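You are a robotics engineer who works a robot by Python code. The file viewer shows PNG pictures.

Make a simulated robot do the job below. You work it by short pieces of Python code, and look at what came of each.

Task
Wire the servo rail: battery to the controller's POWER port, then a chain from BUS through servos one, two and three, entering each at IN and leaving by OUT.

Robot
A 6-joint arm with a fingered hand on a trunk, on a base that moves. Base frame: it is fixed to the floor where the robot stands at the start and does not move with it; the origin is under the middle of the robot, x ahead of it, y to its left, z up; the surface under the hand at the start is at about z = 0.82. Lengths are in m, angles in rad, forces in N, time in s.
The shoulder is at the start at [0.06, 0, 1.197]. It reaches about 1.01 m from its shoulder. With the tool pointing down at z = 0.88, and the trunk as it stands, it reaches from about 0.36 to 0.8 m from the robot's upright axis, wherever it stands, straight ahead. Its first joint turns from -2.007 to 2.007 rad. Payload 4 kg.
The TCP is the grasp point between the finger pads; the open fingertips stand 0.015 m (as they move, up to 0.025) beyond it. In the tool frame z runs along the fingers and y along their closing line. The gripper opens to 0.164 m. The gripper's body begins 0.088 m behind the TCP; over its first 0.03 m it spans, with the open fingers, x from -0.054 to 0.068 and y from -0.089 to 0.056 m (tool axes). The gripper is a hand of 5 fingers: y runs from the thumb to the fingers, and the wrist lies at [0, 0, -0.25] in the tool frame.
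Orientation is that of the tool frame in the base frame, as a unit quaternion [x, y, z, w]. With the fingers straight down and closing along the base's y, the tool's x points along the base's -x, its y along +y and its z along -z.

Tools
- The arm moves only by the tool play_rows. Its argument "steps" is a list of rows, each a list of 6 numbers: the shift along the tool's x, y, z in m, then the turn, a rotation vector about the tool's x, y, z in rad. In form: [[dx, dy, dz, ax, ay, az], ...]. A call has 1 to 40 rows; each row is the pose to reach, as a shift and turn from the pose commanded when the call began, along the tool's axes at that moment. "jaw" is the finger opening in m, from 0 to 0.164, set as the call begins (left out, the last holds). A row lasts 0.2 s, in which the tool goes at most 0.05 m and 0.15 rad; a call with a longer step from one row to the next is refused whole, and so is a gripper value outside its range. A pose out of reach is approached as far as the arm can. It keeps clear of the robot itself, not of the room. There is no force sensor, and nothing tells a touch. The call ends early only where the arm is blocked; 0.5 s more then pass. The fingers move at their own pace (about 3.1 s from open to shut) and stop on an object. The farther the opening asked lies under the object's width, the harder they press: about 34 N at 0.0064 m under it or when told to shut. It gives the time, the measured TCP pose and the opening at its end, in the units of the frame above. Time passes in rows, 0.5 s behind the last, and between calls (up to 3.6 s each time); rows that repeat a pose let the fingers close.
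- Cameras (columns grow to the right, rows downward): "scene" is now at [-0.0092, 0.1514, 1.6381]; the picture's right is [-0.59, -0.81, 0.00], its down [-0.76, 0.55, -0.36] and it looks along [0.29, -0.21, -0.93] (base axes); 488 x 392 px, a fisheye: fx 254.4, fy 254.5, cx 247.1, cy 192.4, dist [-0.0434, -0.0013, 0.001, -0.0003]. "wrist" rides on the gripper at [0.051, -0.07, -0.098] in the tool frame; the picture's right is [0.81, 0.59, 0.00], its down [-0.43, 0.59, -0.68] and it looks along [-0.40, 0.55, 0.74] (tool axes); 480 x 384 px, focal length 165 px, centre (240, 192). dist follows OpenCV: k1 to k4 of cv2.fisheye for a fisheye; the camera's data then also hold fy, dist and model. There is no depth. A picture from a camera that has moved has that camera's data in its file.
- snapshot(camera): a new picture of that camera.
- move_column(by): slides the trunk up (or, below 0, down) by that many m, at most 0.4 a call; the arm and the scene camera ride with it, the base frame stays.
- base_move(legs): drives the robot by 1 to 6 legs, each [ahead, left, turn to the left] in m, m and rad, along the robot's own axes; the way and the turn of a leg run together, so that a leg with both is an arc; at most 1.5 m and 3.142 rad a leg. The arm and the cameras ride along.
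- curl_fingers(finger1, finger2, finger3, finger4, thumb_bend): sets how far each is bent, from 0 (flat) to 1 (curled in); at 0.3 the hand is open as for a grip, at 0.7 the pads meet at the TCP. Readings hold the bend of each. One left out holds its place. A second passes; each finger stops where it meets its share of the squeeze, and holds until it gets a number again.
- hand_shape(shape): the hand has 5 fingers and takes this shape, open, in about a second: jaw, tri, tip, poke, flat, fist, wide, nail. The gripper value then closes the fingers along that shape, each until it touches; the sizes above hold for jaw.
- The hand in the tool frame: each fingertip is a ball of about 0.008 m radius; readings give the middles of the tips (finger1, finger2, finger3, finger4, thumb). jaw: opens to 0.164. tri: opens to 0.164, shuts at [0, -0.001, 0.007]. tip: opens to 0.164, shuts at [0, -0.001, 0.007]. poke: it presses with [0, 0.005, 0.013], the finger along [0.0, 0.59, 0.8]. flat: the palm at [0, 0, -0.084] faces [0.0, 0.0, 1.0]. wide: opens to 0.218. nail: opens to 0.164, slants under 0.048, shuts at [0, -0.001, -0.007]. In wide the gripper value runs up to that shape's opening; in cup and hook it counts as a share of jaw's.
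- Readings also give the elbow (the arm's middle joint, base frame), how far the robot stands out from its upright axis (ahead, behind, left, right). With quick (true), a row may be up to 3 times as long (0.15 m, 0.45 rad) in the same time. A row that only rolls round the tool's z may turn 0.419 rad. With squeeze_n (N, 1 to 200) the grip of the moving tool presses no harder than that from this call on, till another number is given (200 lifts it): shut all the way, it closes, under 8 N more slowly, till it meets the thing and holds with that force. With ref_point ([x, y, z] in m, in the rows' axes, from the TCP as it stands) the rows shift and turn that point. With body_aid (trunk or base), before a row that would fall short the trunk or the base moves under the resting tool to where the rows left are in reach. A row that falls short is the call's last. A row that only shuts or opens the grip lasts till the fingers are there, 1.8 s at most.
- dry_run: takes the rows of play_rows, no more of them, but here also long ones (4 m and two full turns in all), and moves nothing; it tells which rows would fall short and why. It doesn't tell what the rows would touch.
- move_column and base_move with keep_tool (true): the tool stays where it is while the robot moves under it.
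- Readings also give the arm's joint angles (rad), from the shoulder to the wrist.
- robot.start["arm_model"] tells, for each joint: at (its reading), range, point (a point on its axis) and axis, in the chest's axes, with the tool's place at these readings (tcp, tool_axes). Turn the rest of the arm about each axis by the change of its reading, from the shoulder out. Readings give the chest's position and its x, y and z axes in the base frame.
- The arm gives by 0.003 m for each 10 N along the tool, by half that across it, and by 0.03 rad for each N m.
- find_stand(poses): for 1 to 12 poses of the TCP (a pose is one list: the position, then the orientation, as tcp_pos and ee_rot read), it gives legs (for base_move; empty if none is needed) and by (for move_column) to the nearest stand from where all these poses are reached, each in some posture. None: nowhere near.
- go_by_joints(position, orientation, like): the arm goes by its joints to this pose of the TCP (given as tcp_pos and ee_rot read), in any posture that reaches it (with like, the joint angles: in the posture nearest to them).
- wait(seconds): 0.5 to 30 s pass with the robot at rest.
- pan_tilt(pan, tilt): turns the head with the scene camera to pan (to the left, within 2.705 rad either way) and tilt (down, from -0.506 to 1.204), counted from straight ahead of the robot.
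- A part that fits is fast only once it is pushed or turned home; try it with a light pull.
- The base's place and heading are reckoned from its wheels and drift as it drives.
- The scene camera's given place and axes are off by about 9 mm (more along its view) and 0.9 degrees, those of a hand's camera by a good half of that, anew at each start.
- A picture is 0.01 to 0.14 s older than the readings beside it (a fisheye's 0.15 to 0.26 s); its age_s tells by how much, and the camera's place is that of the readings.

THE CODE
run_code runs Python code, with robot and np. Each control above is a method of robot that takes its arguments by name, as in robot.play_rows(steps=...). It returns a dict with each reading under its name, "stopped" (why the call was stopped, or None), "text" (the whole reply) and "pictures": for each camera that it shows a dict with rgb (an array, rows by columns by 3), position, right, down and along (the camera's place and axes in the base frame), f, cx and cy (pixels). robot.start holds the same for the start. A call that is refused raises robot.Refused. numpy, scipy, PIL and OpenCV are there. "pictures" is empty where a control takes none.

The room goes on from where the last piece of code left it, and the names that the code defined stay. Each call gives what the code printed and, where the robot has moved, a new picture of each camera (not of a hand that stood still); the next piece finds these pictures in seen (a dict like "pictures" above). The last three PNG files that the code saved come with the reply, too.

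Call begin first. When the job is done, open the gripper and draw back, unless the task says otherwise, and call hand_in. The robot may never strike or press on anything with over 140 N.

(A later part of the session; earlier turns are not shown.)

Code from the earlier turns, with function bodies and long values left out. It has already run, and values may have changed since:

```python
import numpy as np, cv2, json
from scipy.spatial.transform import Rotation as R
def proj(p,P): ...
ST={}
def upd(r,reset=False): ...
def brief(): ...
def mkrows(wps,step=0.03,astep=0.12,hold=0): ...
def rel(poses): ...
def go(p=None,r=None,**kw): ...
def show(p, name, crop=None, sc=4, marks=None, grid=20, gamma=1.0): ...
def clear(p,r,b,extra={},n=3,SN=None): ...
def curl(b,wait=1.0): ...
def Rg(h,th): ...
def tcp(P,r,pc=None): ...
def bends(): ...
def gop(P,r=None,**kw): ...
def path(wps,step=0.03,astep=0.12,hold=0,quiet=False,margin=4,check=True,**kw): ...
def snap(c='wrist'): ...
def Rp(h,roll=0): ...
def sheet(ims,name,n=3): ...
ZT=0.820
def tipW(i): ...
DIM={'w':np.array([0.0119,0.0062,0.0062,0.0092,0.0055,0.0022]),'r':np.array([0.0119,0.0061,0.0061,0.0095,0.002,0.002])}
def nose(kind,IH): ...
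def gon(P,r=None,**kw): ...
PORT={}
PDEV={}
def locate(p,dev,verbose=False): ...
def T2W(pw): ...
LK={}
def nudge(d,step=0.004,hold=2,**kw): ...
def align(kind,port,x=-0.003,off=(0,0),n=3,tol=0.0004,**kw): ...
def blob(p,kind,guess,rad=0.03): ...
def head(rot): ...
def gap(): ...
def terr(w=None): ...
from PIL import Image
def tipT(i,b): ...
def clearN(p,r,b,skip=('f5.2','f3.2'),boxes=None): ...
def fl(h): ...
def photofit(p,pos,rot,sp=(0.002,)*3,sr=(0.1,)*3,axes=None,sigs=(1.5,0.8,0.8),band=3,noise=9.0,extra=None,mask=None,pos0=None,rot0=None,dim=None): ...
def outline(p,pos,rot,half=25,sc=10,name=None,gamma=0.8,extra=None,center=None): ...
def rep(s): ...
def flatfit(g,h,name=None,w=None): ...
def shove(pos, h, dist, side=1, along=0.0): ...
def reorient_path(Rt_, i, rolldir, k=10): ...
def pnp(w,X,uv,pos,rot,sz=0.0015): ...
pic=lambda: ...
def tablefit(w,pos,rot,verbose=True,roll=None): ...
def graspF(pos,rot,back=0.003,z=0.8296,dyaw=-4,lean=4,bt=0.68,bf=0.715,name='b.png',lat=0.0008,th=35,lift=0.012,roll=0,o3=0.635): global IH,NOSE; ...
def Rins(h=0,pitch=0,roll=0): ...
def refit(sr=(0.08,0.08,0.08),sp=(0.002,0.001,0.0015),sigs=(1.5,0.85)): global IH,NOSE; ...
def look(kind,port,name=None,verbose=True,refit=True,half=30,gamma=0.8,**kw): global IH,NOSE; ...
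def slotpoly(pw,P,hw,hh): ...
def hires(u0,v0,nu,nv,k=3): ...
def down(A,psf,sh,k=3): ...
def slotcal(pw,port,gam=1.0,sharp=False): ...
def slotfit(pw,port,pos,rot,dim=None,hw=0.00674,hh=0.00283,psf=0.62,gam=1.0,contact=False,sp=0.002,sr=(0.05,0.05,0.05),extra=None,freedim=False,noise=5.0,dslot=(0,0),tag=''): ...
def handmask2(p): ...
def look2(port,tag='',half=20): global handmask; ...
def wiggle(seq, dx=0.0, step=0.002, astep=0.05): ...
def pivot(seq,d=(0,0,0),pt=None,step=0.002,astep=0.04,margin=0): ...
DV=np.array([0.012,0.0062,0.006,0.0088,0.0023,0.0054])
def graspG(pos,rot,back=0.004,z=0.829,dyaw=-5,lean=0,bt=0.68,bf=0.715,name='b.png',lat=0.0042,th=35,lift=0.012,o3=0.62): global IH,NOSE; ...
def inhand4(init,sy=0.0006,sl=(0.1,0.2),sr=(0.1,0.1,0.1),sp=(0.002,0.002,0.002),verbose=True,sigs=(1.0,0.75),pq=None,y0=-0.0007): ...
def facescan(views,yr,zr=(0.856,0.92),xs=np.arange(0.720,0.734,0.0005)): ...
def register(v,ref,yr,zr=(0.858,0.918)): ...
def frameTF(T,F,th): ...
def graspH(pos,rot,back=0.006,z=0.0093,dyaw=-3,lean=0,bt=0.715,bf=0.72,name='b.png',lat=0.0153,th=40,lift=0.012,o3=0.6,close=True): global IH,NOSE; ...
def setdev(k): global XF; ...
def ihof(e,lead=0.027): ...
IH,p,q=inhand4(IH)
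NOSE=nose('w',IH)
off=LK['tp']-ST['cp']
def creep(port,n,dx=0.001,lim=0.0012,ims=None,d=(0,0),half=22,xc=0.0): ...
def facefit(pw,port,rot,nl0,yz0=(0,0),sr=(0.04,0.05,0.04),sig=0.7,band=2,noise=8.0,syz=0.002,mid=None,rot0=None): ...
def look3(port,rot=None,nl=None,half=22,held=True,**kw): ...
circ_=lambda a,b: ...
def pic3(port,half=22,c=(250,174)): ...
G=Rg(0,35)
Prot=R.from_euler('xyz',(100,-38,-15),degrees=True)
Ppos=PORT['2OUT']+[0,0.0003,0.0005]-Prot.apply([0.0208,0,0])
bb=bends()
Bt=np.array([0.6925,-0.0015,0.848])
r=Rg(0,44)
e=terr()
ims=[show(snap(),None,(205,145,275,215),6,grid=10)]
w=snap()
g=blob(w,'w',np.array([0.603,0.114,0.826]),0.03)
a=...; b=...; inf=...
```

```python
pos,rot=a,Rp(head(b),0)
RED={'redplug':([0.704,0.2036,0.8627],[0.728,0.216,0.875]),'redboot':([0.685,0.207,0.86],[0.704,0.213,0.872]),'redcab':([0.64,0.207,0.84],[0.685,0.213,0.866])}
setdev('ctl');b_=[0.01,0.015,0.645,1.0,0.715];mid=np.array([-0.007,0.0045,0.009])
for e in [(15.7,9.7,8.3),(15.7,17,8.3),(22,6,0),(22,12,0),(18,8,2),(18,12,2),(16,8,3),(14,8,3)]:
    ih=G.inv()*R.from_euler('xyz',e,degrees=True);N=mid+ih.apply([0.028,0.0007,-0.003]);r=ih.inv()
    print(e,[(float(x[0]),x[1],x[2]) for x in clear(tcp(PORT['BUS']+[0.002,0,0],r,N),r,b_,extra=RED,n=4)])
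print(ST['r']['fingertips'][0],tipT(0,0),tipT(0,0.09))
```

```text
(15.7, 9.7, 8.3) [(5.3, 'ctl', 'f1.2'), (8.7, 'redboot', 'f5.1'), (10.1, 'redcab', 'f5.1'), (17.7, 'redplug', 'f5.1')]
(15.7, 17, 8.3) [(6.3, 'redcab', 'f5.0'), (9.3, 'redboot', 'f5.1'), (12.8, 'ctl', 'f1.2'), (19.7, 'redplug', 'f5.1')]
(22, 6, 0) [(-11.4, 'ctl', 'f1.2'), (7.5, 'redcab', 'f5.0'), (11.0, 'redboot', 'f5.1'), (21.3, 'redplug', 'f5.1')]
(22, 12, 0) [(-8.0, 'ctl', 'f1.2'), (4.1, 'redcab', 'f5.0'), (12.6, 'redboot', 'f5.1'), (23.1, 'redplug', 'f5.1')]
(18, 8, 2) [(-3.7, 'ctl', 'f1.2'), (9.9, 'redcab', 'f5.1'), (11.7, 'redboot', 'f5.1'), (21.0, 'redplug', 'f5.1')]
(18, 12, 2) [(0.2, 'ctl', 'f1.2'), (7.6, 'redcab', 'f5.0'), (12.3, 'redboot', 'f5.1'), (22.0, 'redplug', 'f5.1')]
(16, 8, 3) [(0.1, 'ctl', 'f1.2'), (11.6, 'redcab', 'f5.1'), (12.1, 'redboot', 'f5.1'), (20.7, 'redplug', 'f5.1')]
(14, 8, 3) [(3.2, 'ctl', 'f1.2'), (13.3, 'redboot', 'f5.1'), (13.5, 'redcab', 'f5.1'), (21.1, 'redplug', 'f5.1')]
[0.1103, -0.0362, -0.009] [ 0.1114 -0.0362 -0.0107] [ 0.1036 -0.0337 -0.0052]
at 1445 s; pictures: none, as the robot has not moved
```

```python
DH=np.array([0.012,0.0062,0.006,0.0088,0.0057,0.0022]);DV=np.array([0.012,0.0062,0.006,0.0088,0.0022,0.0057]);DIM['w']=DH
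a,b,inf=photofit(w,np.r_[pos[:2],0.8272],rot,sp=(0.003,0.003,0.0003),sr=(0.02,0.02,0.1),sigs=(1.2,0.8));print(a,head(b))
graspH(a,Rp(head(b),0),back=0.0085,th=46,dyaw=-8,z=0.0092)
```

```text
[0.6025 0.1187 0.8279] 45.00683368128124
clear [(np.float64(6.2), 'table', 'f5.1'), (np.float64(51.8), 'ctl', 'f2.2')]
track err [-1.2531  0.3598 -0.6911] [ 0.6471 -1.1936 -0.3558]
err [-0.6928 -1.322   0.5379] tips [-10.   16.6   9.5] [-15.5 -18.3   9.2] [0.09, 0.02, 0.6, 1.0, 0.68] 35.3
corr tips [-11.   19.7   9.5] [-14.1 -17.   10.5] [0.09, 0.02, 0.6, 1.0, 0.67] 36.9
plug moved [-0.3204 -0.7755 -0.1381]
tips [-10.6  18.6   8.5] [-11.9   7.1  14.1] [0.09, 0.02, 0.73, 1.0, 0.69] 12.8
closed [0.5935 0.129  0.8282] [ -5.5 -12.2  48.4]
in hand: tips in plug [-12.2   1.6  -7.2] line [ 21.1 -16.2] rpy [-1.1 10.7 20.6] nose [33.4 15.7  2.7] rms 7.2 gap 18.0
in hand: tips in plug [-10.8   0.1 -10.5] line [ 23.1 -14.2] rpy [-3.8  8.6 23.7] nose [31.1 18.9  7.3] rms 7.3 gap 18.0
[0.09, 0.02, 0.72, 1.0, 0.7] [ -1.5   2.9   3.8  -0.2 -14.3   8.9]
at 1456 s; pictures: scene, wrist, b.png
```

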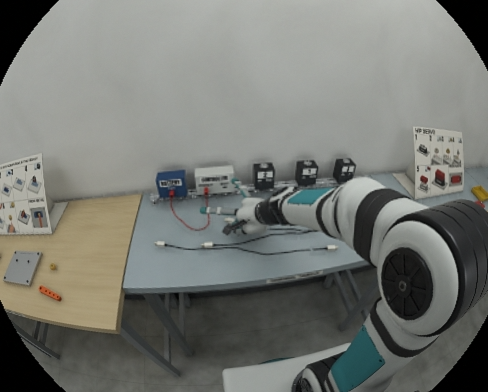

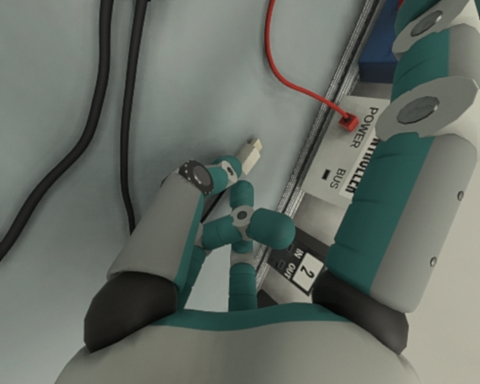

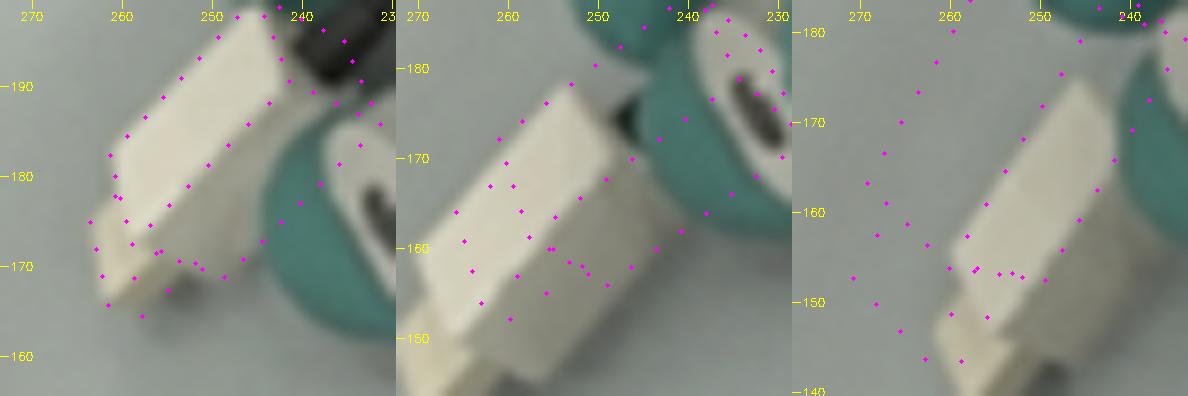

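```python
nudge([0,0,0.015],margin=-5)
tt=lambda s:print(s,ST['r']['bend'],(np.array(ST['r']['fingertips'])[[2,4]].ravel()*1000).round(1))
curl([None,None,0.58,None,0.62],0.5);tt('open')
curl([None,None,None,None,0.715],0);tt('715')
upd(robot.wait(seconds=1));tt('wait')
curl([None,None,None,None,0.715],0.5);tt('again')
curl([None,None,None,None,0.73],0.5);tt('73')
curl([None,None,None,None,0.66],0.5);tt('66')
curl([None,None,None,None,0.715],0.5);tt('715')
```

```text
open [0.09, 0.02, 0.57, 1.0, 0.62] [-20.   28.2   7.3   0.3 -24.    7.3]
715 [0.09, 0.02, 0.57, 1.0, 0.7] [-20.   28.2   7.3   0.   -7.    5.9]
wait [0.09, 0.02, 0.57, 1.0, 0.7] [-20.   28.2   7.3   0.   -7.    5.9]
again [0.09, 0.02, 0.57, 1.0, 0.7] [-20.   28.2   7.3   0.   -7.    5.9]
73 [0.09, 0.02, 0.57, 1.0, 0.73] [-20.   28.2   7.3   0.1  -1.9   4.3]
66 [0.09, 0.02, 0.57, 1.0, 0.66] [-20.   28.2   7.3   0.  -15.5   7.5]
715 [0.09, 0.02, 0.57, 1.0, 0.71] [-20.   28.2   7.3   0.2  -6.    5.8]
at 1467 s; pictures: scene, wrist
```

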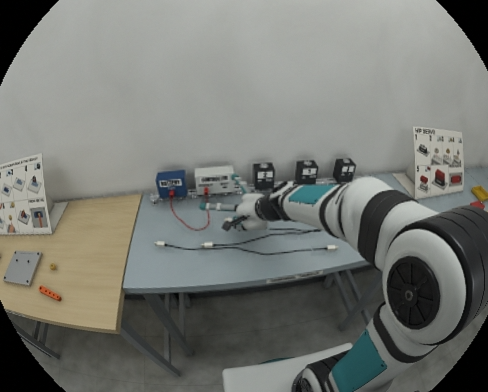

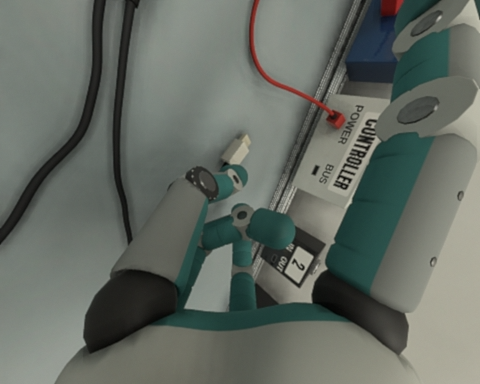

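```python
def find(g,h,flat=None,name='a.png',rad=0.03,th=20):
    f,l=fl(h);curl([None,None,0.6,None,0.62],0)
    gop(np.r_[g[:2],0.856]-0.016*f+0.002*l,Rg(h,th),quiet=True,hold=3);w=snap();g=blob(w,'w',np.r_[g[:2],0.826],rad);out=[]
    for fl_,D in ((False,DV),(True,DH)):
        if flat is not None and fl_!=flat: continue
        for dh in (-12,0,12):
            a,b,inf=photofit(w,np.r_[g[:2],0.8272]-0.004*f,Rp(h+dh,0),sp=(0.004,0.004,0.0003),sr=(0.01,0.01,0.25),sigs=(3,2,1.2,0.8),dim=D);out.append((inf['cost']/inf['n'],fl_,a,b,D))
    out.sort(key=lambda x:x[0]);print([(round(float(o[0]),3),o[1]) for o in out]);_,fl_,a,b,D=out[0];DIM['w']=D
    print('flat' if fl_ else 'on edge',a,round(head(b),1));outline(w,a,b,28,9,name);LK['w']=w;return a,Rp(head(b),0)
w=snap();g=blob(w,'w',np.array([0.605,0.14,0.826]),0.035);print(g)
pos,rot=find(g,60)
```

```text
[0.6068 0.1457 0.826 ]
[(0.278, True), (0.278, True), (0.278, True), (0.378, False), (0.378, False), (0.378, False)]
flat [0.6041 0.1389 0.8276] 60.8
at 1469 s; pictures: scene, wrist, a.png
```

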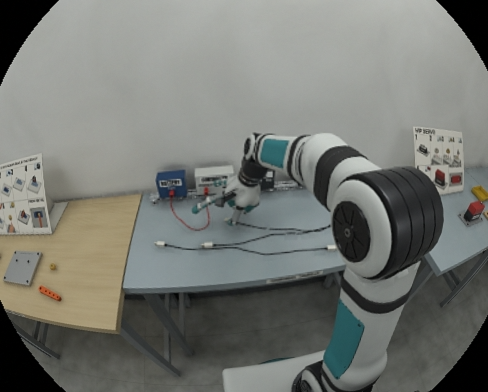

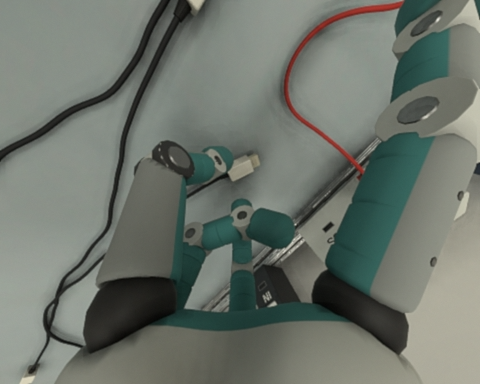

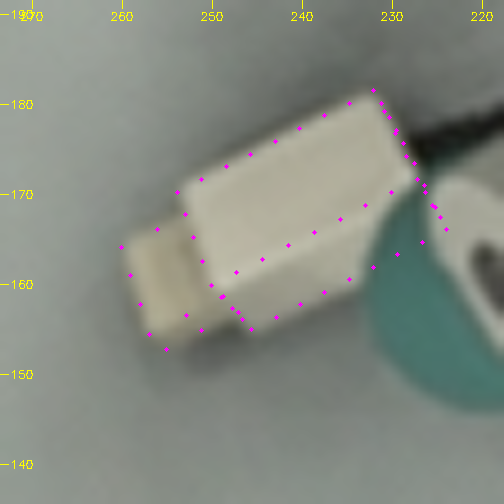

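```python
graspH(pos,rot,back=0.006,th=39,dyaw=-3,z=0.0093)
```

```text
clear [(np.float64(9.0), 'table', 'f5.1'), (np.float64(47.3), 'ctl', 'f2.2')]
track err [ 0.5467 -1.7828 -0.4168] [-0.8694 -2.5111 -1.0306]
err [-0.3996  0.1836  0.342 ] tips [-4.9 15.9  9. ] [ -9.  -16.8   9.4] [0.09, 0.02, 0.6, 1.0, 0.71] 32.9
plug moved [-1.5181  1.7083 -0.1814]
tips [-6.4 16.8 10.3] [-3.8 -6.7  9.9] [0.09, 0.02, 0.63, 1.0, 0.7] 23.6
closed [0.5972 0.1451 0.827 ] [-3.7  2.7 70. ]
in hand: tips in plug [-8.3 -1.1  4.4] line [-1.7 -0.7] rpy [19.3  7.9 -0.5] nose [29.4 -3.4 -8.7] rms 4.6 gap 25.4
in hand: tips in plug [-8.5 -1.   4.5] line [-1.9 -0.7] rpy [19.2  8.1 -0.6] nose [29.5 -3.6 -8.9] rms 4.6 gap 25.4
[0.09, 0.02, 0.62, 1.0, 0.7] [-11.9  14.8  11.5   0.4  -6.5   5.2]
at 1479 s; pictures: scene, wrist, b.png
```

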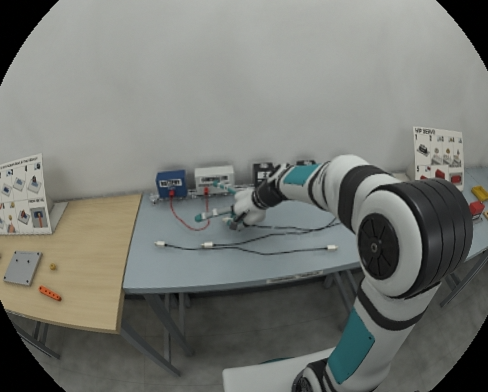

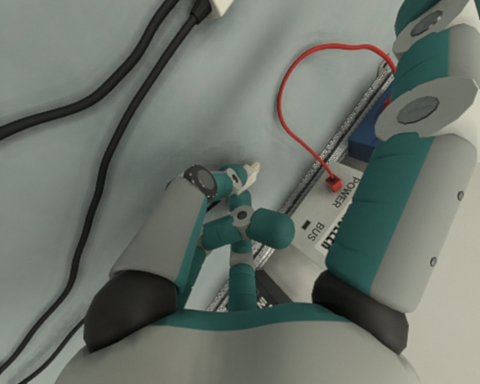

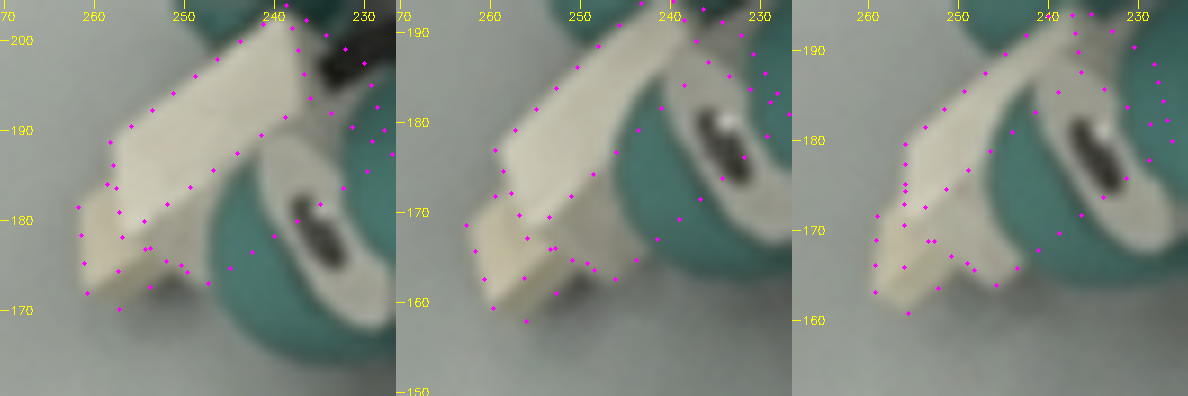

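```python
def trim(e,c,h,seq=((0.003,0),(0.0005,0),(-0.001,0.001),(-0.002,0.002)),lift=0.012):
    global IH,NOSE
    ih=G.inv()*R.from_euler('xyz',e,degrees=True);r=Rp(h,0)*ih.inv();f,l=fl(h);t=np.array(ST['r']['fingertips']);M=(t[2]+t[4])/2
    P=np.r_[c[:2],ZT+0.0105];print('clear',clearN(tcp(P-[0,0,0.002],r,M),r,bends())[:2])
    go(tcp(P+[0,0,0.01],r,M),r,step=0.006,astep=0.05,hold=3,quiet=True,margin=0);e_=terr();ims=[]
    for dz,dx in seq:
        go(tcp(P+[0,0,dz]+dx*f-e_,r,M),r,step=0.002,hold=2,quiet=True,margin=-3)
        IH,p,q=inhand4(IH);ims.append(outline(q,*IH,22,7));print('   tips z',tipW(2)[2].round(4),tipW(4)[2].round(4),(q['tips'][[2,4]].ravel()*1000).round(1))
    nudge([0,0,lift],margin=-5);IH,p,q=inhand4(IH);ims.append(outline(q,*IH,22,7));print((q['tips'][[2,4]].ravel()*1000).round(1));NOSE=nose('w',IH)
    sheet(ims,'a.png',3)
trim((11,13,3),np.array([0.605,0.135]),35)
```

```text
clear [(np.float64(6.1), 'table', 'f5.1'), (np.float64(45.9), 'ctl', 'f2.2')]
in hand: tips in plug [-8.5 -0.7  4.4] line [ 0.3 -0.4] rpy [19.2  7.4  1.4] nose [29.6 -2.9 -8.5] rms 4.7 gap 25.4
   tips z 0.832 0.8355 [-11.9  14.8  11.5   0.4  -6.5   5.2]
in hand: tips in plug [-8.7 -0.5  4. ] line [1.9 0.9] rpy [18.1  7.4  3.1] nose [29.7 -2.4 -8.3] rms 6.1 gap 25.4
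   tips z 0.829 0.8325 [-11.9  14.8  11.5   0.4  -6.5   5.2]
in hand: tips in plug [-8.5 -0.7  4.1] line [1.2 1.3] rpy [16.8  9.3  4.7] nose [29.6 -2.1 -9.2] rms 7.2 gap 26.5
   tips z 0.8291 0.8321 [-11.6  16.1  11.9   0.4  -6.5   5.2]
in hand: tips in plug [-8.3 -0.8  4.2] line [-0.8  2.9] rpy [13.5 11.2  6. ] nose [ 29.6  -1.8 -10. ] rms 6.9 gap 26.6
   tips z 0.829 0.8311 [-10.3  16.8  12.2   0.4  -6.5   5.2]
in hand: tips in plug [-8.2 -0.5  4.2] line [-0.3  2. ] rpy [17.3  7.1  3.9] nose [29.9 -2.3 -8.5] rms 5.5 gap 25.9
[-11.2  15.4  12.6   0.4  -6.5   5.2]
at 1487 s; pictures: scene, wrist, a.png
```

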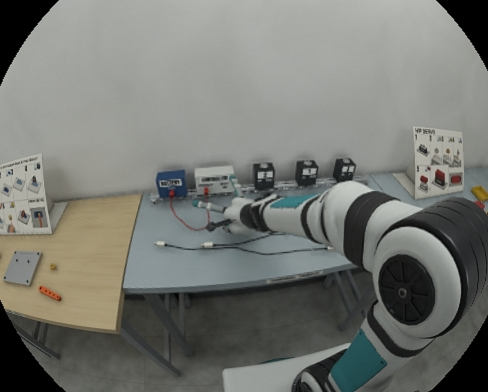

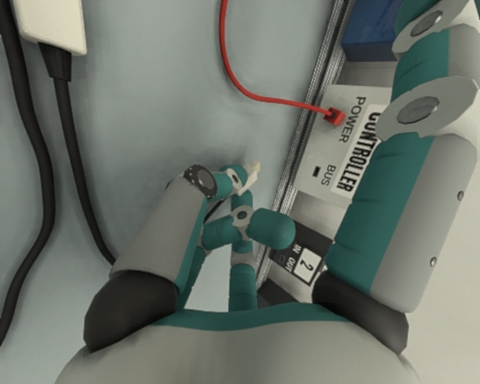

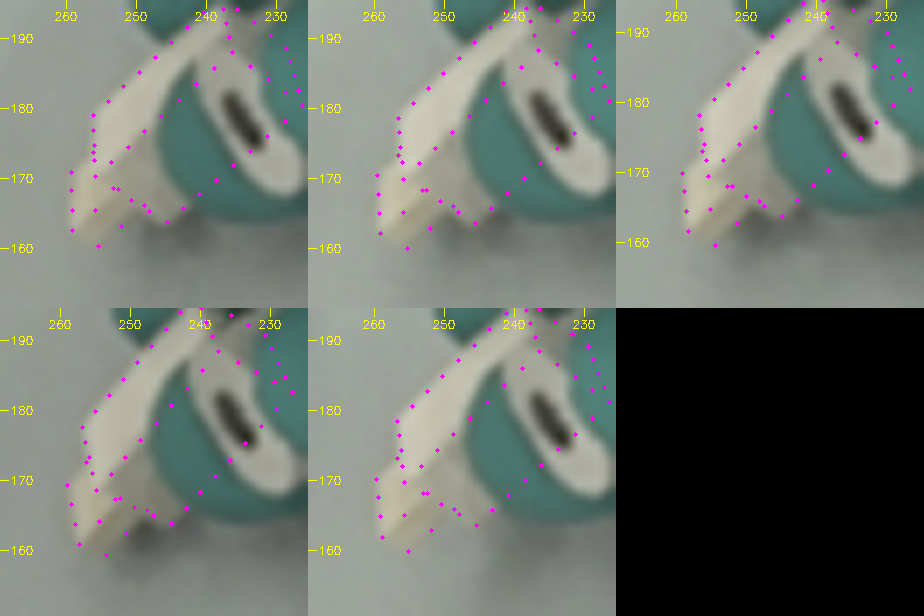

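```python
trim((5,18,6),np.array([0.605,0.135]),30,seq=((0.002,0),(0.0,0.002),(-0.0015,0.005),(-0.0028,0.008)))
for e in [(0,0,0),(0,-2,2),(0,-3,3),(-2,-3,3)]:
    r=Rins(*e);print(e,[(float(x[0]),x[1],x[2]) for x in clear(tcp(PORT['BUS']+[0.002,0,0],r,NOSE),r,bends(),extra=RED,n=3)])
```

```text
clear [(np.float64(3.3), 'table', 'f4.0'), (np.float64(52.2), 'ctl', 'f2.2')]
in hand: tips in plug [-8.5 -0.6  3.9] line [-1.2  2.7] rpy [16.6  9.4  3.8] nose [30.  -2.3 -9.4] rms 5.3 gap 25.9
   tips z 0.8282 0.8346 [-11.2  15.4  12.6   0.4  -6.5   5.2]
in hand: tips in plug [-8.  -0.9  3.6] line [-1.9  4.1] rpy [13.9 10.5  6. ] nose [29.7 -1.2 -9.3] rms 5.1 gap 25.6
   tips z 0.8289 0.8343 [-9.9 15.7 12.8  0.4 -6.5  5.2]
in hand: tips in plug [-7.9 -0.9  3.1] line [0.1 5.3] rpy [11.5 12.   8.5] nose [29.3  0.  -9.1] rms 6.4 gap 24.8
   tips z 0.8298 0.8344 [-9.2 15.3 12.1  0.4 -6.5  5.2]
in hand: tips in plug [-8.2 -0.7  2.9] line [1.1 8.8] rpy [ 8.3 13.3 10. ] nose [29.4  0.3 -9.7] rms 5.8 gap 24.8
   tips z 0.8266 0.8312 [-9.2 15.3 12.1  0.4 -6.5  5.2]
in hand: tips in plug [-7.9 -0.7  4.3] line [-0.6  1.6] rpy [15.   9.8  6.4] nose [29.5 -1.  -9.2] rms 4.4 gap 25.4
[-9.7 15.8 12.1  0.4 -6.5  5.2]
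(0, 0, 0) [(4.5, 'ctl', 'f1.2'), (10.7, 'redcab', 'f5.1'), (11.6, 'redboot', 'f5.1')]
(0, -2, 2) [(8.6, 'ctl', 'f1.2'), (10.6, 'redcab', 'f5.1'), (12.1, 'redboot', 'f5.1')]
(0, -3, 3) [(10.5, 'ctl', 'f1.2'), (10.6, 'redcab', 'f5.1'), (12.4, 'redboot', 'f5.1')]
(-2, -3, 3) [(9.7, 'redcab', 'f5.1'), (10.1, 'redboot', 'f5.1'), (10.5, 'ctl', 'f1.2')]
at 1493 s; pictures: scene, wrist, a.png
```

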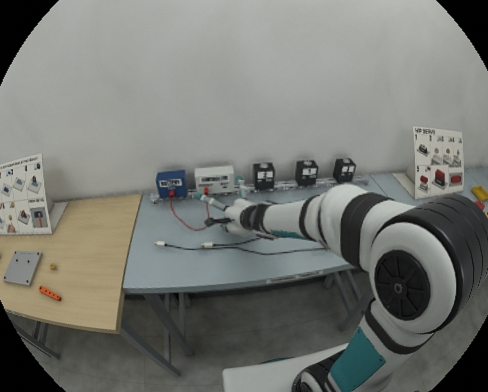

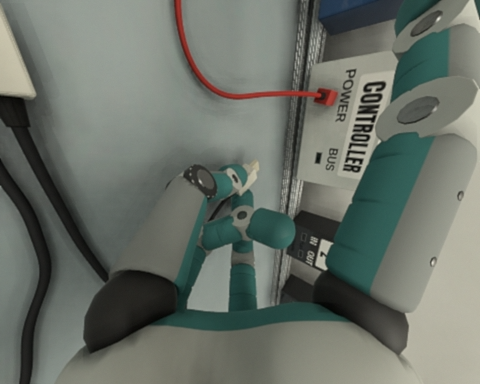

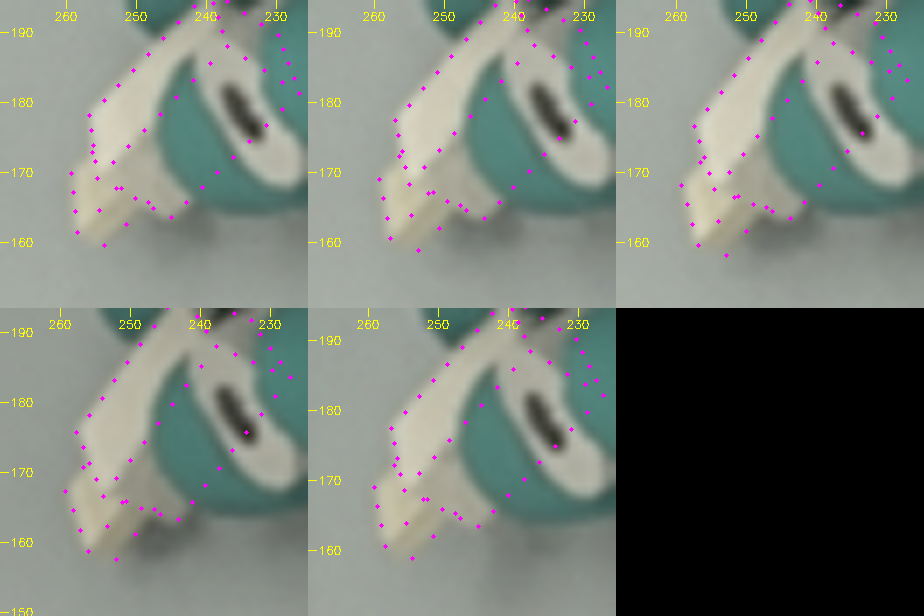

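```python
setdev('ctl');r=Rins(0,-1,1)
gon([0.675,0.14,0.872],r,step=0.008,astep=0.05,quiet=True)
gon(PORT['BUS']+[-0.014,0,0.001],r,step=0.008,hold=3,quiet=True,margin=2)
look('w','BUS',half=22,sr=(0.08,0.08,0.08));ims=[LK['im']];off=LK['tp']-ST['cp'];r=Rins(0,-1,1)
print([(float(x[0]),x[1],x[2]) for x in clear(tcp(PORT['BUS']+[0.002,0,0],r,NOSE),r,bends(),extra=RED,n=3)])
gon(PORT['BUS']+[-0.006,0,0]-off,r,step=0.004,hold=3,quiet=True,margin=2);look('w','BUS',half=22,verbose=False);ims.append(LK['im'])
align('w','BUS',x=-0.0028,n=2,half=22);ims.append(LK['im']);sheet(ims,'a.png',3)
```

```text
Traceback (most recent call last):
  File "code232", line 2, in <module>
    gon([0.675,0.14,0.872],r,step=0.008,astep=0.05,quiet=True)
    ~~~^^^^^^^^^^^^^^^^^^^^^^^^^^^^^^^^^^^^^^^^^^^^^^^^^^^^^^^
  File "code33", line 5, in gon
    return go(tcp(P,r,NOSE),r,**kw)
  File "code4", line 48, in go
    return path([(ST['cp'] if p is None else p,ST['cR'] if r is None else r)],**kw)
  File "code23", line 9, in path
    if 'every row is in reach' not in t: raise RuntimeError(t)
                                         ^^^^^^^^^^^^^^^^^^^^^
RuntimeError: would fall short: row 2, 3, 4, 5 (row 2: joint 4 at its end (1 is at the shoulder); short by 0.01 m and 0.122 rad; another posture of the arm reaches the last pose; with body_aid the robot looks for a place from which the rows are in reach)
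fingertips at the last pose, as now bent (base frame): [[0.742, 0.3, 0.939], [0.767, 0.169, 0.972], [0.712, 0.189, 0.874], [0.68, 0.214, 0.927], [0.704, 0.213, 0.875]]
at 1493 s; pictures: scene, wrist
```

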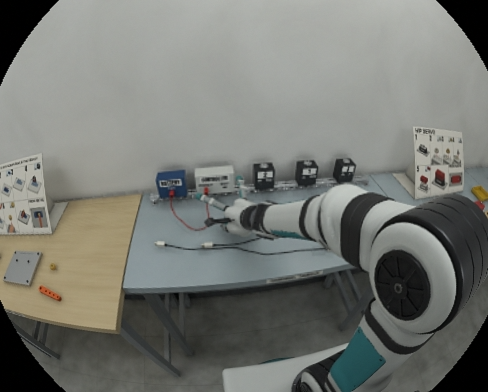

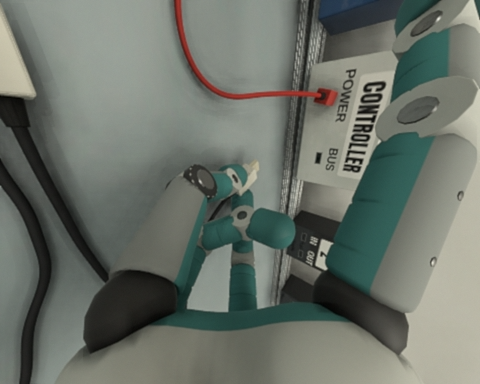

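```python
brief();print([ (j['range']) for j in robot.start['arm_model']['joints']] if 'joints' in robot.start['arm_model'] else robot.start['arm_model'])
def tryp(wps):
    ps=mkrows(wps,0.04,0.12);t=robot.dry_run(steps=rel(ps))['text'];return t.split('\n')[0][:160]
for via in [(30,12,0),(30,20,0),(35,15,5),(20,15,0)]:
    r1=Rins(*via);print(via,tryp([(tcp([0.63,0.145,0.85],r1,NOSE),r1),(tcp([0.675,0.14,0.872],r,NOSE),r)]))
```

```text
t 1493.4 p [0.6049 0.1425 0.8471] err [-0.0013 -0.0016 -0.0012] rerr [-0.0029 -0.0041 -0.0028] w 0.0993 stop None J [-0.185, -0.007, 0.0, 2.311, 2.093, 0.178, -1.028]
{'at': [0.01885, 0.12514, 0.0, 1.93365, -0.00017, 1.08298, -1.58947], 'range': [[-1.95477, 1.95477], [-0.31416, 2.70526], [0.0, 0.0], [0.03491, 2.56563], [-2.86234, 2.86234], [-1.41372, 1.41372], [-3.00197, 3.00197]], 'point': [[0.0589, -0.0009, -0.0996], [0.0588, -0.001, 0.0004], [0.0719, -0.0013, 0.1054], [0.1411, -0.0028, 0.3456], [0.2736, -0.0053, 0.3195], [0.5165, -0.0097, 0.1909], [0.5166, -0.0097, 0.1209]], 'axis': [[0.001, 0.0008, -1.0], [0.0188, 0.9998, 0.0008], [0.0, 0.0, 0.0], [0.0188, 0.9998, 0.0008], [0.8836, -0.0162, -0.4679], [0.0187, 0.9998, 0.0007], [0.0009, 0.0007, -1.0]], 'slides': [False, False, False, False, False, False, False], 'tcp': [0.5167, -0.0095, -0.0591], 'tool_axes': [[-1.0, 0.0, -0.0009], [0.0, 1.0, 0.0007], [0.0009, 0.0007, -1.0]]}
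(30, 12, 0) would fall short: row 2, 3, 4, 5, 6, 7 (row 2: the arm can't take that pose from this posture; short by 0.006 m and 0.105 rad; another posture of the arm reache
(30, 20, 0) would fall short: row 2, 3 (row 2: the arm can't take that pose from this posture; short by 0.006 m and 0.122 rad; another posture of the arm reaches the last p
(35, 15, 5) every row is in reach
(20, 15, 0) would fall short: row 2, 3, 4, 5, 6, 7, 8 (row 2: the arm can't take that pose from this posture; short by 0.007 m and 0.157 rad; another posture of the arm rea
at 1493 s; pictures: scene, wrist
```

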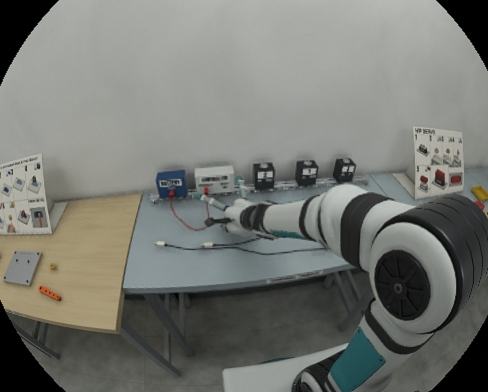

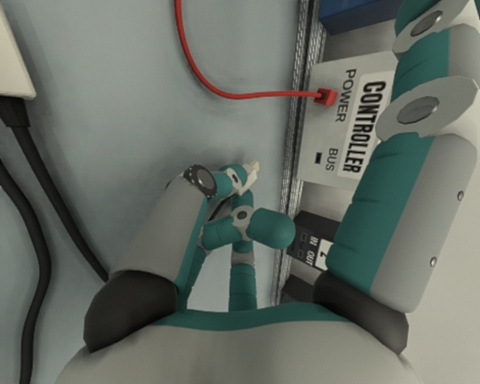

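```python
r1=Rins(36,16,5);r2=Rins(15,16,2)
W_=[(tcp([0.625,0.14,0.85],r1,NOSE),r1),(tcp([0.64,0.14,0.865],r2,NOSE),r2),(tcp([0.675,0.14,0.872],r,NOSE),r)];print(tryp(W_))
path(W_,step=0.008,astep=0.03,quiet=True,check=False);brief()
gon(PORT['BUS']+[-0.014,0,0.001],r,step=0.008,hold=3,quiet=True,margin=2)
look('w','BUS',half=22,sr=(0.08,0.08,0.08));ims=[LK['im']];off=LK['tp']-ST['cp'];r=Rins(0,-1,1)
print([(float(x[0]),x[1],x[2]) for x in clear(tcp(PORT['BUS']+[0.002,0,0],r,NOSE),r,bends(),extra=RED,n=3)])
gon(PORT['BUS']+[-0.006,0,0]-off,r,step=0.004,hold=3,quiet=True,margin=2);look('w','BUS',half=22,verbose=False);ims.append(LK['im'])
align('w','BUS',x=-0.0028,n=2,half=22);ims.append(LK['im']);sheet(ims,'a.png',3)
```

```text
every row is in reach
t 1502.3 p [0.6438 0.1461 0.8807] err [ 0.001  -0.0011 -0.0016] rerr [ 0.0019  0.0019 -0.    ] w 0.0993 stop None J [-0.468, 0.138, 0.0, 1.99, -1.08, 0.642, 2.527]
in hand: tips in plug [-8.3 -0.6  3.8] line [2.1 3. ] rpy [15.8  9.3  5.6] nose [29.3 -1.3 -8.9] rms 7.3 gap 25.2
loc [0.92, 0.87, 0.95, 0.97, 0.97, 0.99, 0.0, 0.99] shift [0.4927 1.3173 0.4134] res 0.8
  nose-port mm [-14.8   -1.     0.14] ray@face [-23.  -14.5] rpy [ 1.9 -1.9 -0.5] | tool vs cmd [-0.6 -0.9 -1.4] tips [-11.2  14.9  11.7   0.4  -6.5   5.2]
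[(4.5, 'ctl', 'f1.2'), (10.3, 'redcab', 'f5.1'), (11.8, 'redboot', 'f5.1')]
in hand: tips in plug [-8.3 -0.6  3.8] line [2.3 3. ] rpy [15.8  9.2  5.8] nose [29.3 -1.2 -8.8] rms 6.9 gap 25.2
  nose-port mm [-6.66  0.4  -0.01] ray@face [-9.5 -6.5] rpy [ 1.  -1.5  0.1] | tool vs cmd [-1.3 -0.5 -1.6] tips [-11.2  14.9  11.7   0.4  -6.5   5.2]
in hand: tips in plug [-8.5 -0.6  3.9] line [1.1 2.9] rpy [15.7  9.7  4.7] nose [29.4 -1.7 -9.2] rms 7.2 gap 25.2
  nose-port mm [-1.92 -0.8   0.58] ray@face [-3.7 -1.3] rpy [ 1.1 -1.2 -1. ] | tool vs cmd [-0.6 -0.8 -0.8] tips [-11.2  14.9  11.7   0.4  -6.5   5.2]
in hand: tips in plug [-8.5 -0.5  4. ] line [1.5 3. ] rpy [15.7  9.3  5. ] nose [29.5 -1.6 -9.2] rms 8.2 gap 25.2
  nose-port mm [-3.03 -0.55  0.46] ray@face [-5.1 -2.5] rpy [ 1.  -1.6 -0.6] | tool vs cmd [-0.9 -1.4 -0.4] tips [-11.2  14.9  11.7   0.4  -6.5   5.2]
at 1507 s; pictures: scene, wrist, a.png
```

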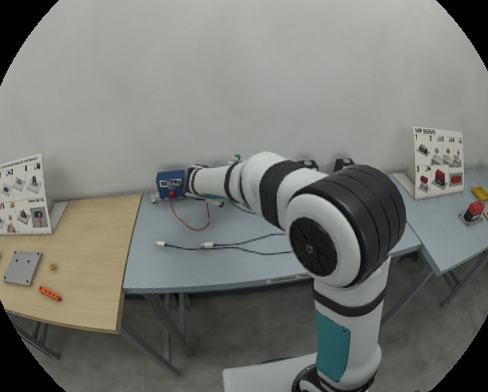

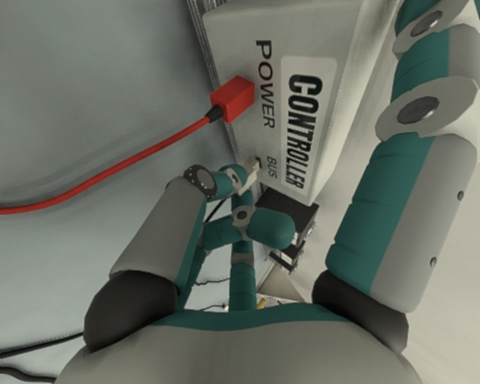

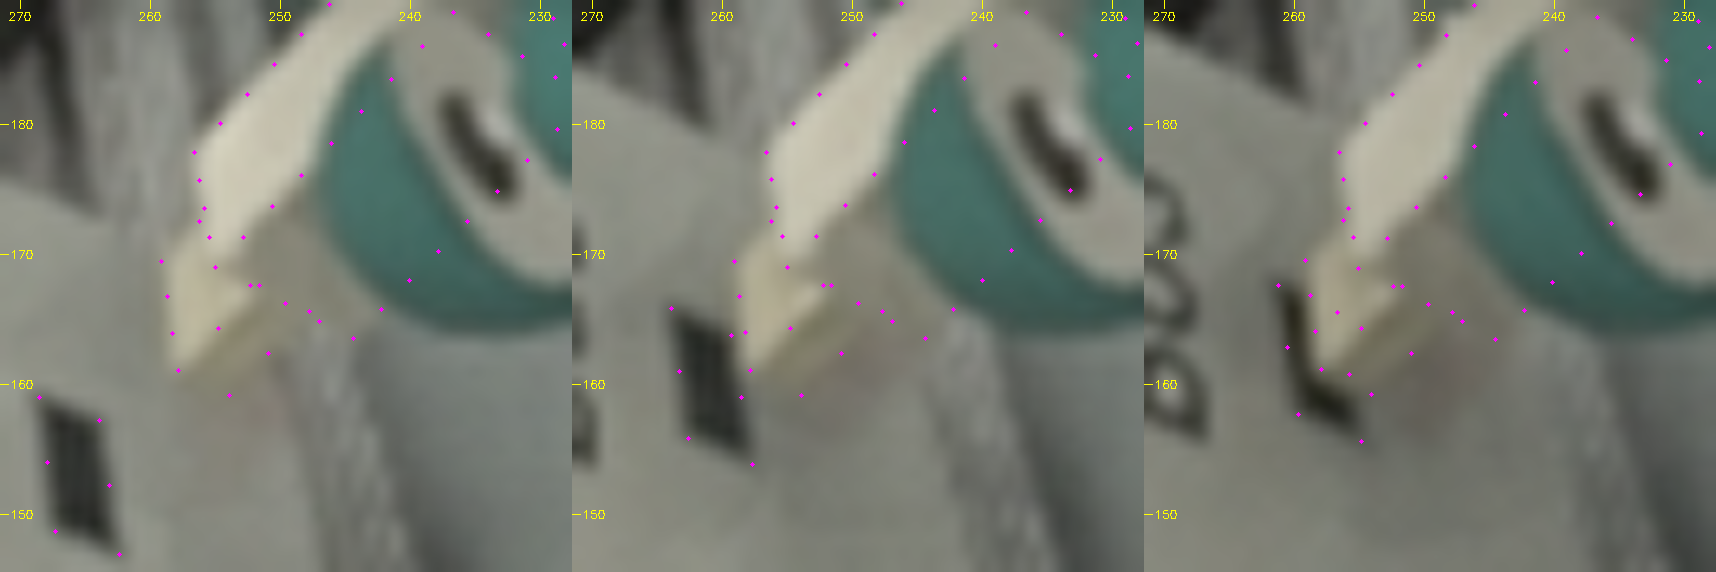

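```python
ims=[];creep('BUS',8,ims=ims,d=(-0.0002,0.0001),lim=0.0015,xc=0.0);sheet(ims[-6:],'a.png',3)
def infit(port,rot=None,nl=None,half=24,c=None,**kw):
    p=snap();pw=locate(p,PDEV[port]);tp_,tr=T2W(pw);t=p['tips'];D0=DIM['w'];DIM['w']=DH
    rot=LK['rot'] if rot is None else rot;nl=LK['nl'] if nl is None else nl
    try:
        pos,rot,nl,yz,rms,d=facefit(pw,port,rot,nl,rot0=Rp(0,0),**{'sr':(0.025,0.07,0.07),'syz':0.0003,**kw});DIM['w']=d
        im=outline(pw,pos,rot,half,int(288/half),center=c)
    finally: DIM['w']=D0
    T=[tp_+tr.apply(t[i])-PORT[port] for i in(2,4)]
    print('visible %.2f'%(nl*1000),'yz',(yz*1000).round(2),'rpy',rot.as_euler('xyz',degrees=True).round(1),'rms %.1f'%rms,'| tool vs cmd',((tp_-ST['cp'])*1000).round(1),'tips',*[(x*1000).round(1) for x in T])
    LK.update(pw=pw,tp=tp_,tr=tr,rot=rot,pos=pos,nl=nl,im=im,tips=t,T=np.array(T));return nl
infit('BUS',Rp(0,0),0.008);Image.fromarray(LK['im']).save('b.png')
```

```text
in hand: tips in plug [-8.5 -0.7  3.9] line [0.7 3.1] rpy [15.5  9.8  4.2] nose [29.5 -1.8 -9.3] rms 8.6 gap 25.2
  nose-port mm [-1.78  0.08 -0.44] ray@face [-2.6 -2.2] rpy [ 0.9 -1.2 -1.5] | tool vs cmd [-0.6 -0.7 -1. ] tips [-11.2  14.9  11.7   0.4  -6.5   5.2]
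in hand: tips in plug [-8.5 -0.7  3.8] line [0.9 3.5] rpy [15.   8.4  3.9] nose [29.7 -2.1 -8.5] rms 6.7 gap 25.2
  nose-port mm [-1.16 -0.99  0.29] ray@face [-2.7 -0.8] rpy [ 0.5 -2.7 -1.4] | tool vs cmd [-1.  -1.6 -1.4] tips [-11.2  14.9  11.7   0.4  -6.5   5.2]
in hand: tips in plug [-8.4 -0.8  3.9] line [-1.3  3.5] rpy [14.7  8.5  1.7] nose [29.7 -3.1 -8.6] rms 7.4 gap 25.2
  nose-port mm [-0.62 -1.26  0.16] ray@face [-2.2 -0.4] rpy [ 0.6 -3.1 -3.6] | tool vs cmd [-1.4 -1.2 -1.5] tips [-11.2  14.9  11.7   0.4  -6.5   5.2]
in hand: tips in plug [-8.1 -0.8  4. ] line [-0.7  3. ] rpy [15.3  7.5  2. ] nose [29.5 -2.8 -8.1] rms 8.0 gap 25.2
  nose-port mm [-0.12 -0.93  0.33] ray@face [-1.1  0.2] rpy [ 1.1 -4.  -3.1] | tool vs cmd [-1.6 -1.3 -1.8] tips [-11.2  14.9  11.7   0.4  -6.5   5.2]
in hand: tips in plug [-7.8 -0.8  4.2] line [-2.3  2.7] rpy [15.3 10.1  1.1] nose [28.9 -3.3 -9.5] rms 7.4 gap 25.2
  nose-port mm [ 0.25 -1.68 -0.12] ray@face [-1.3  0.1] rpy [ 1.3 -1.7 -4.5] | tool vs cmd [-1.9 -1.3 -0.9] tips [-11.2  14.9  11.7   0.4  -6.5   5.2]
in hand: tips in plug [-7.7 -1.1  3.9] line [-3.6  4. ] rpy [15.1 10.5 -0.7] nose [28.7 -4.2 -9.7] rms 7.9 gap 25.8
  nose-port mm [ 0.5  -1.89 -0.22] ray@face [-1.1  0.3] rpy [ 1.5 -1.7 -6.5] | tool vs cmd [-2.3 -0.6 -0.9] tips [-12.   15.1  12.1   0.4  -6.5   5.2]
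shifted [-1.  -2.6 -0.1]
visible 7.92 yz [-0.65  0.17] rpy [ 2.3 -3.5 -2.5] rms 7.2 | tool vs cmd [-2.3 -0.6 -0.9] tips [-28.6 -12.7   1.6] [-27.4  13.    4. ]
at 1511 s; pictures: scene, wrist, a.png, b.png
```

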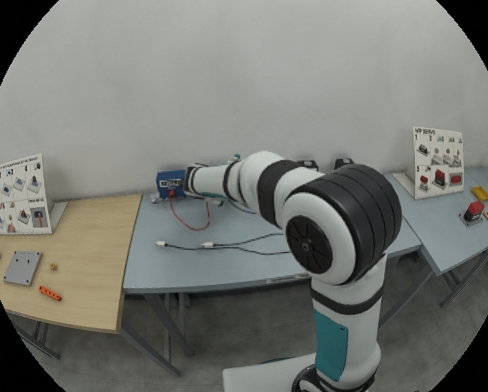

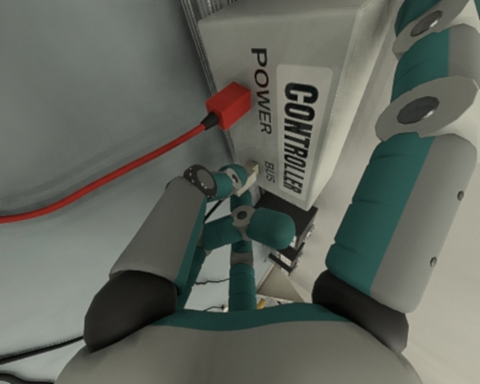

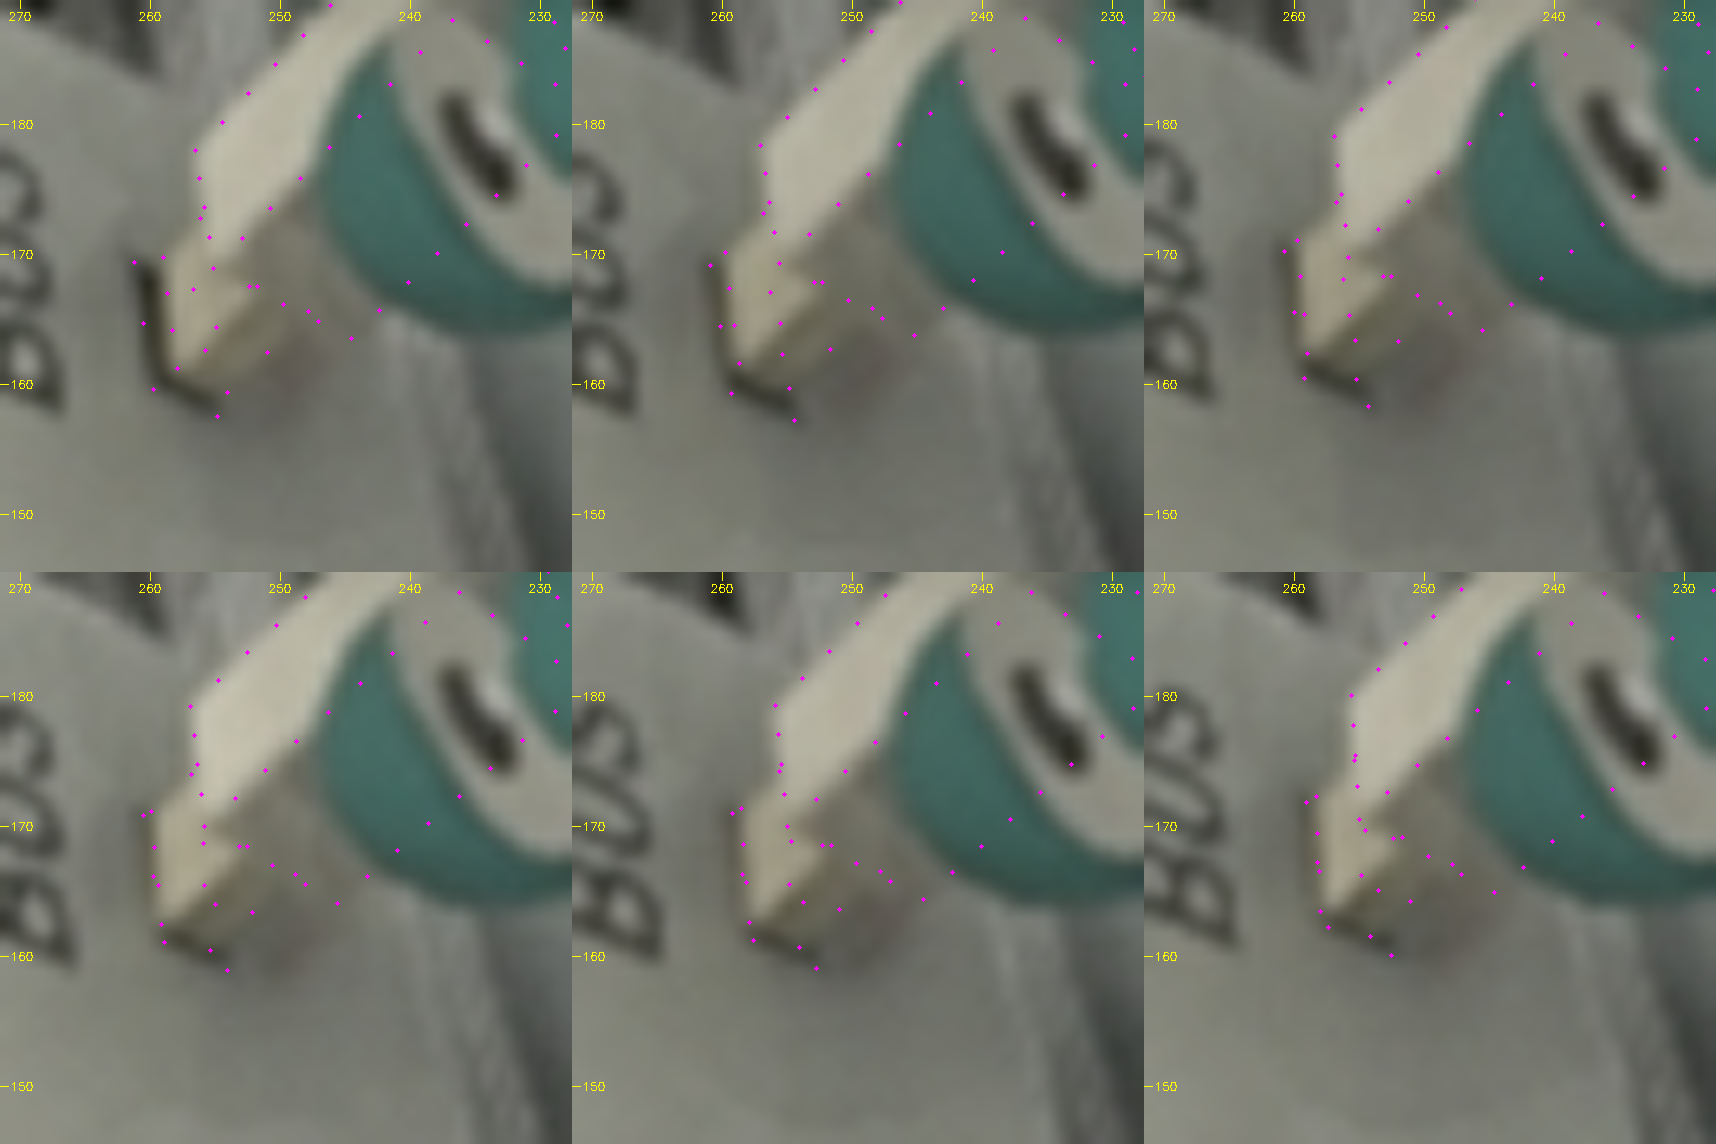

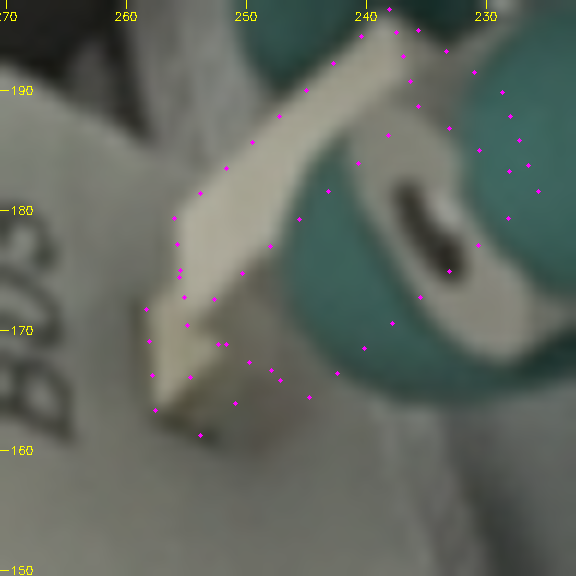

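```python
nudge([-0.005,0,0],step=0.003);look('w','BUS',half=22,verbose=False)
e=LK['e'];r=Rins(0,-1,1);print(clear(tcp(PORT['BUS']+[0.002,0,0],r,NOSE),r,bends(),extra=RED,n=2))
gon(ST['cp']+ST['cR'].apply(NOSE)+[0,0.0005-e[1],0.0001-e[2]],r,quiet=True,hold=2,step=0.003,astep=0.04,margin=1);look('w','BUS',half=22,verbose=False)
ims=[LK['im']];creep('BUS',8,ims=ims,d=(0.0005,0.0001),lim=0.0015,xc=0.0);sheet(ims[-6:],'a.png',3)
infit('BUS',Rp(0,0),0.008);
```

```text
in hand: tips in plug [-8.3 -0.9  4.5] line [-2.4  2.1] rpy [15.6 10.2  3. ] nose [ 29.6  -2.6 -10. ] rms 7.6 gap 26.2
  nose-port mm [-1.29 -1.09 -0.78] ray@face [-3. -2.] rpy [ 1.3 -1.1 -2.7] | tool vs cmd [-0.3 -1.2 -1.1] tips [-10.9  16.   12.3   0.4  -6.5   5.2]
[(np.float64(4.9), 'ctl', 'f1.2'), (np.float64(11.0), 'redcab', 'f5.0')]
in hand: tips in plug [-8.2 -0.8  4.5] line [-1.9  1.8] rpy [16.   9.9  3.4] nose [29.6 -2.5 -9.8] rms 8.1 gap 26.2
  nose-port mm [-1.96  0.84 -0.64] ray@face [-1.8 -2.4] rpy [ 1.5 -1.3  0.4] | tool vs cmd [-0.8 -1.  -1.8] tips [-10.9  16.   12.3   0.4  -6.5   5.2]
in hand: tips in plug [-8.2 -0.8  4.5] line [-2.7  1.9] rpy [15.7 10.5  2.8] nose [ 29.5  -2.8 -10.1] rms 6.4 gap 26.2
  nose-port mm [-1.17  0.3   0.05] ray@face [-1.3 -1. ] rpy [ 1.4 -0.8 -0.5] | tool vs cmd [-1.  -1.  -1.2] tips [-10.9  16.   12.3   0.4  -6.5   5.2]
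in hand: tips in plug [-8.1 -0.8  4.4] line [-1.9  1.7] rpy [16.  10.   3.4] nose [29.4 -2.5 -9.8] rms 6.4 gap 26.2
  nose-port mm [-0.61  0.59  0.03] ray@face [-0.2 -0.5] rpy [ 1.5 -1.2  0.3] | tool vs cmd [-1.3 -1.2 -1.5] tips [-10.9  16.   12.3   0.4  -6.5   5.2]
in hand: tips in plug [-7.9 -0.7  4.6] line [-1.7  1.4] rpy [16.4 11.2  4. ] nose [ 29.   -2.2 -10.5] rms 7.2 gap 26.2
  nose-port mm [-0.04  0.67  0.18] ray@face [0.6 0.1] rpy [1.7 0.1 0.5] | tool vs cmd [-1.4 -1.2 -0.6] tips [-10.9  16.   12.3   0.4  -6.5   5.2]
in hand: tips in plug [-7.4 -0.9  4.3] line [-0.9  1.1] rpy [16.9 11.   4.8] nose [ 28.6  -1.8 -10. ] rms 7.4 gap 26.2
  nose-port mm [-0.28  1.14  0.44] ray@face [0.8 0.2] rpy [2.1 0.2 1.4] | tool vs cmd [-2.2 -1.3 -0.5] tips [-10.9  16.   12.3   0.4  -6.5   5.2]
in hand: tips in plug [-7.3 -1.   3.7] line [-0.1  2.9] rpy [17.4 11.7  4.7] nose [ 28.2  -1.8 -10.1] rms 7.4 gap 26.2
  nose-port mm [-0.03  0.92  0.45] ray@face [0.9 0.4] rpy [2.6 0.8 1.1] | tool vs cmd [-2.6 -1.5 -0.4] tips [-11.9  15.4  12.6   0.4  -6.5   5.2]
in hand: tips in plug [-7.  -1.1  3.8] line [-1.4  3.2] rpy [16.8 12.6  3.6] nose [ 27.7  -2.2 -10.6] rms 7.1 gap 26.2
  nose-port mm [-0.02  0.32  0.34] ray@face [0.3 0.3] rpy [ 2.3  1.4 -0.2] | tool vs cmd [-3.2 -1.5  0. ] tips [-11.9  15.4  12.6   0.4  -6.5   5.2]
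shifted [-1.7  0.1 -1.2]
visible 8.14 yz [-0.04  0.11] rpy [2.2 0.5 0.8] rms 6.8 | tool vs cmd [-3.2 -1.5  0. ] tips [-27.5 -13.9   3.6] [-28.   12.2   6.1]
at 1517 s; pictures: scene, wrist, a.png
```

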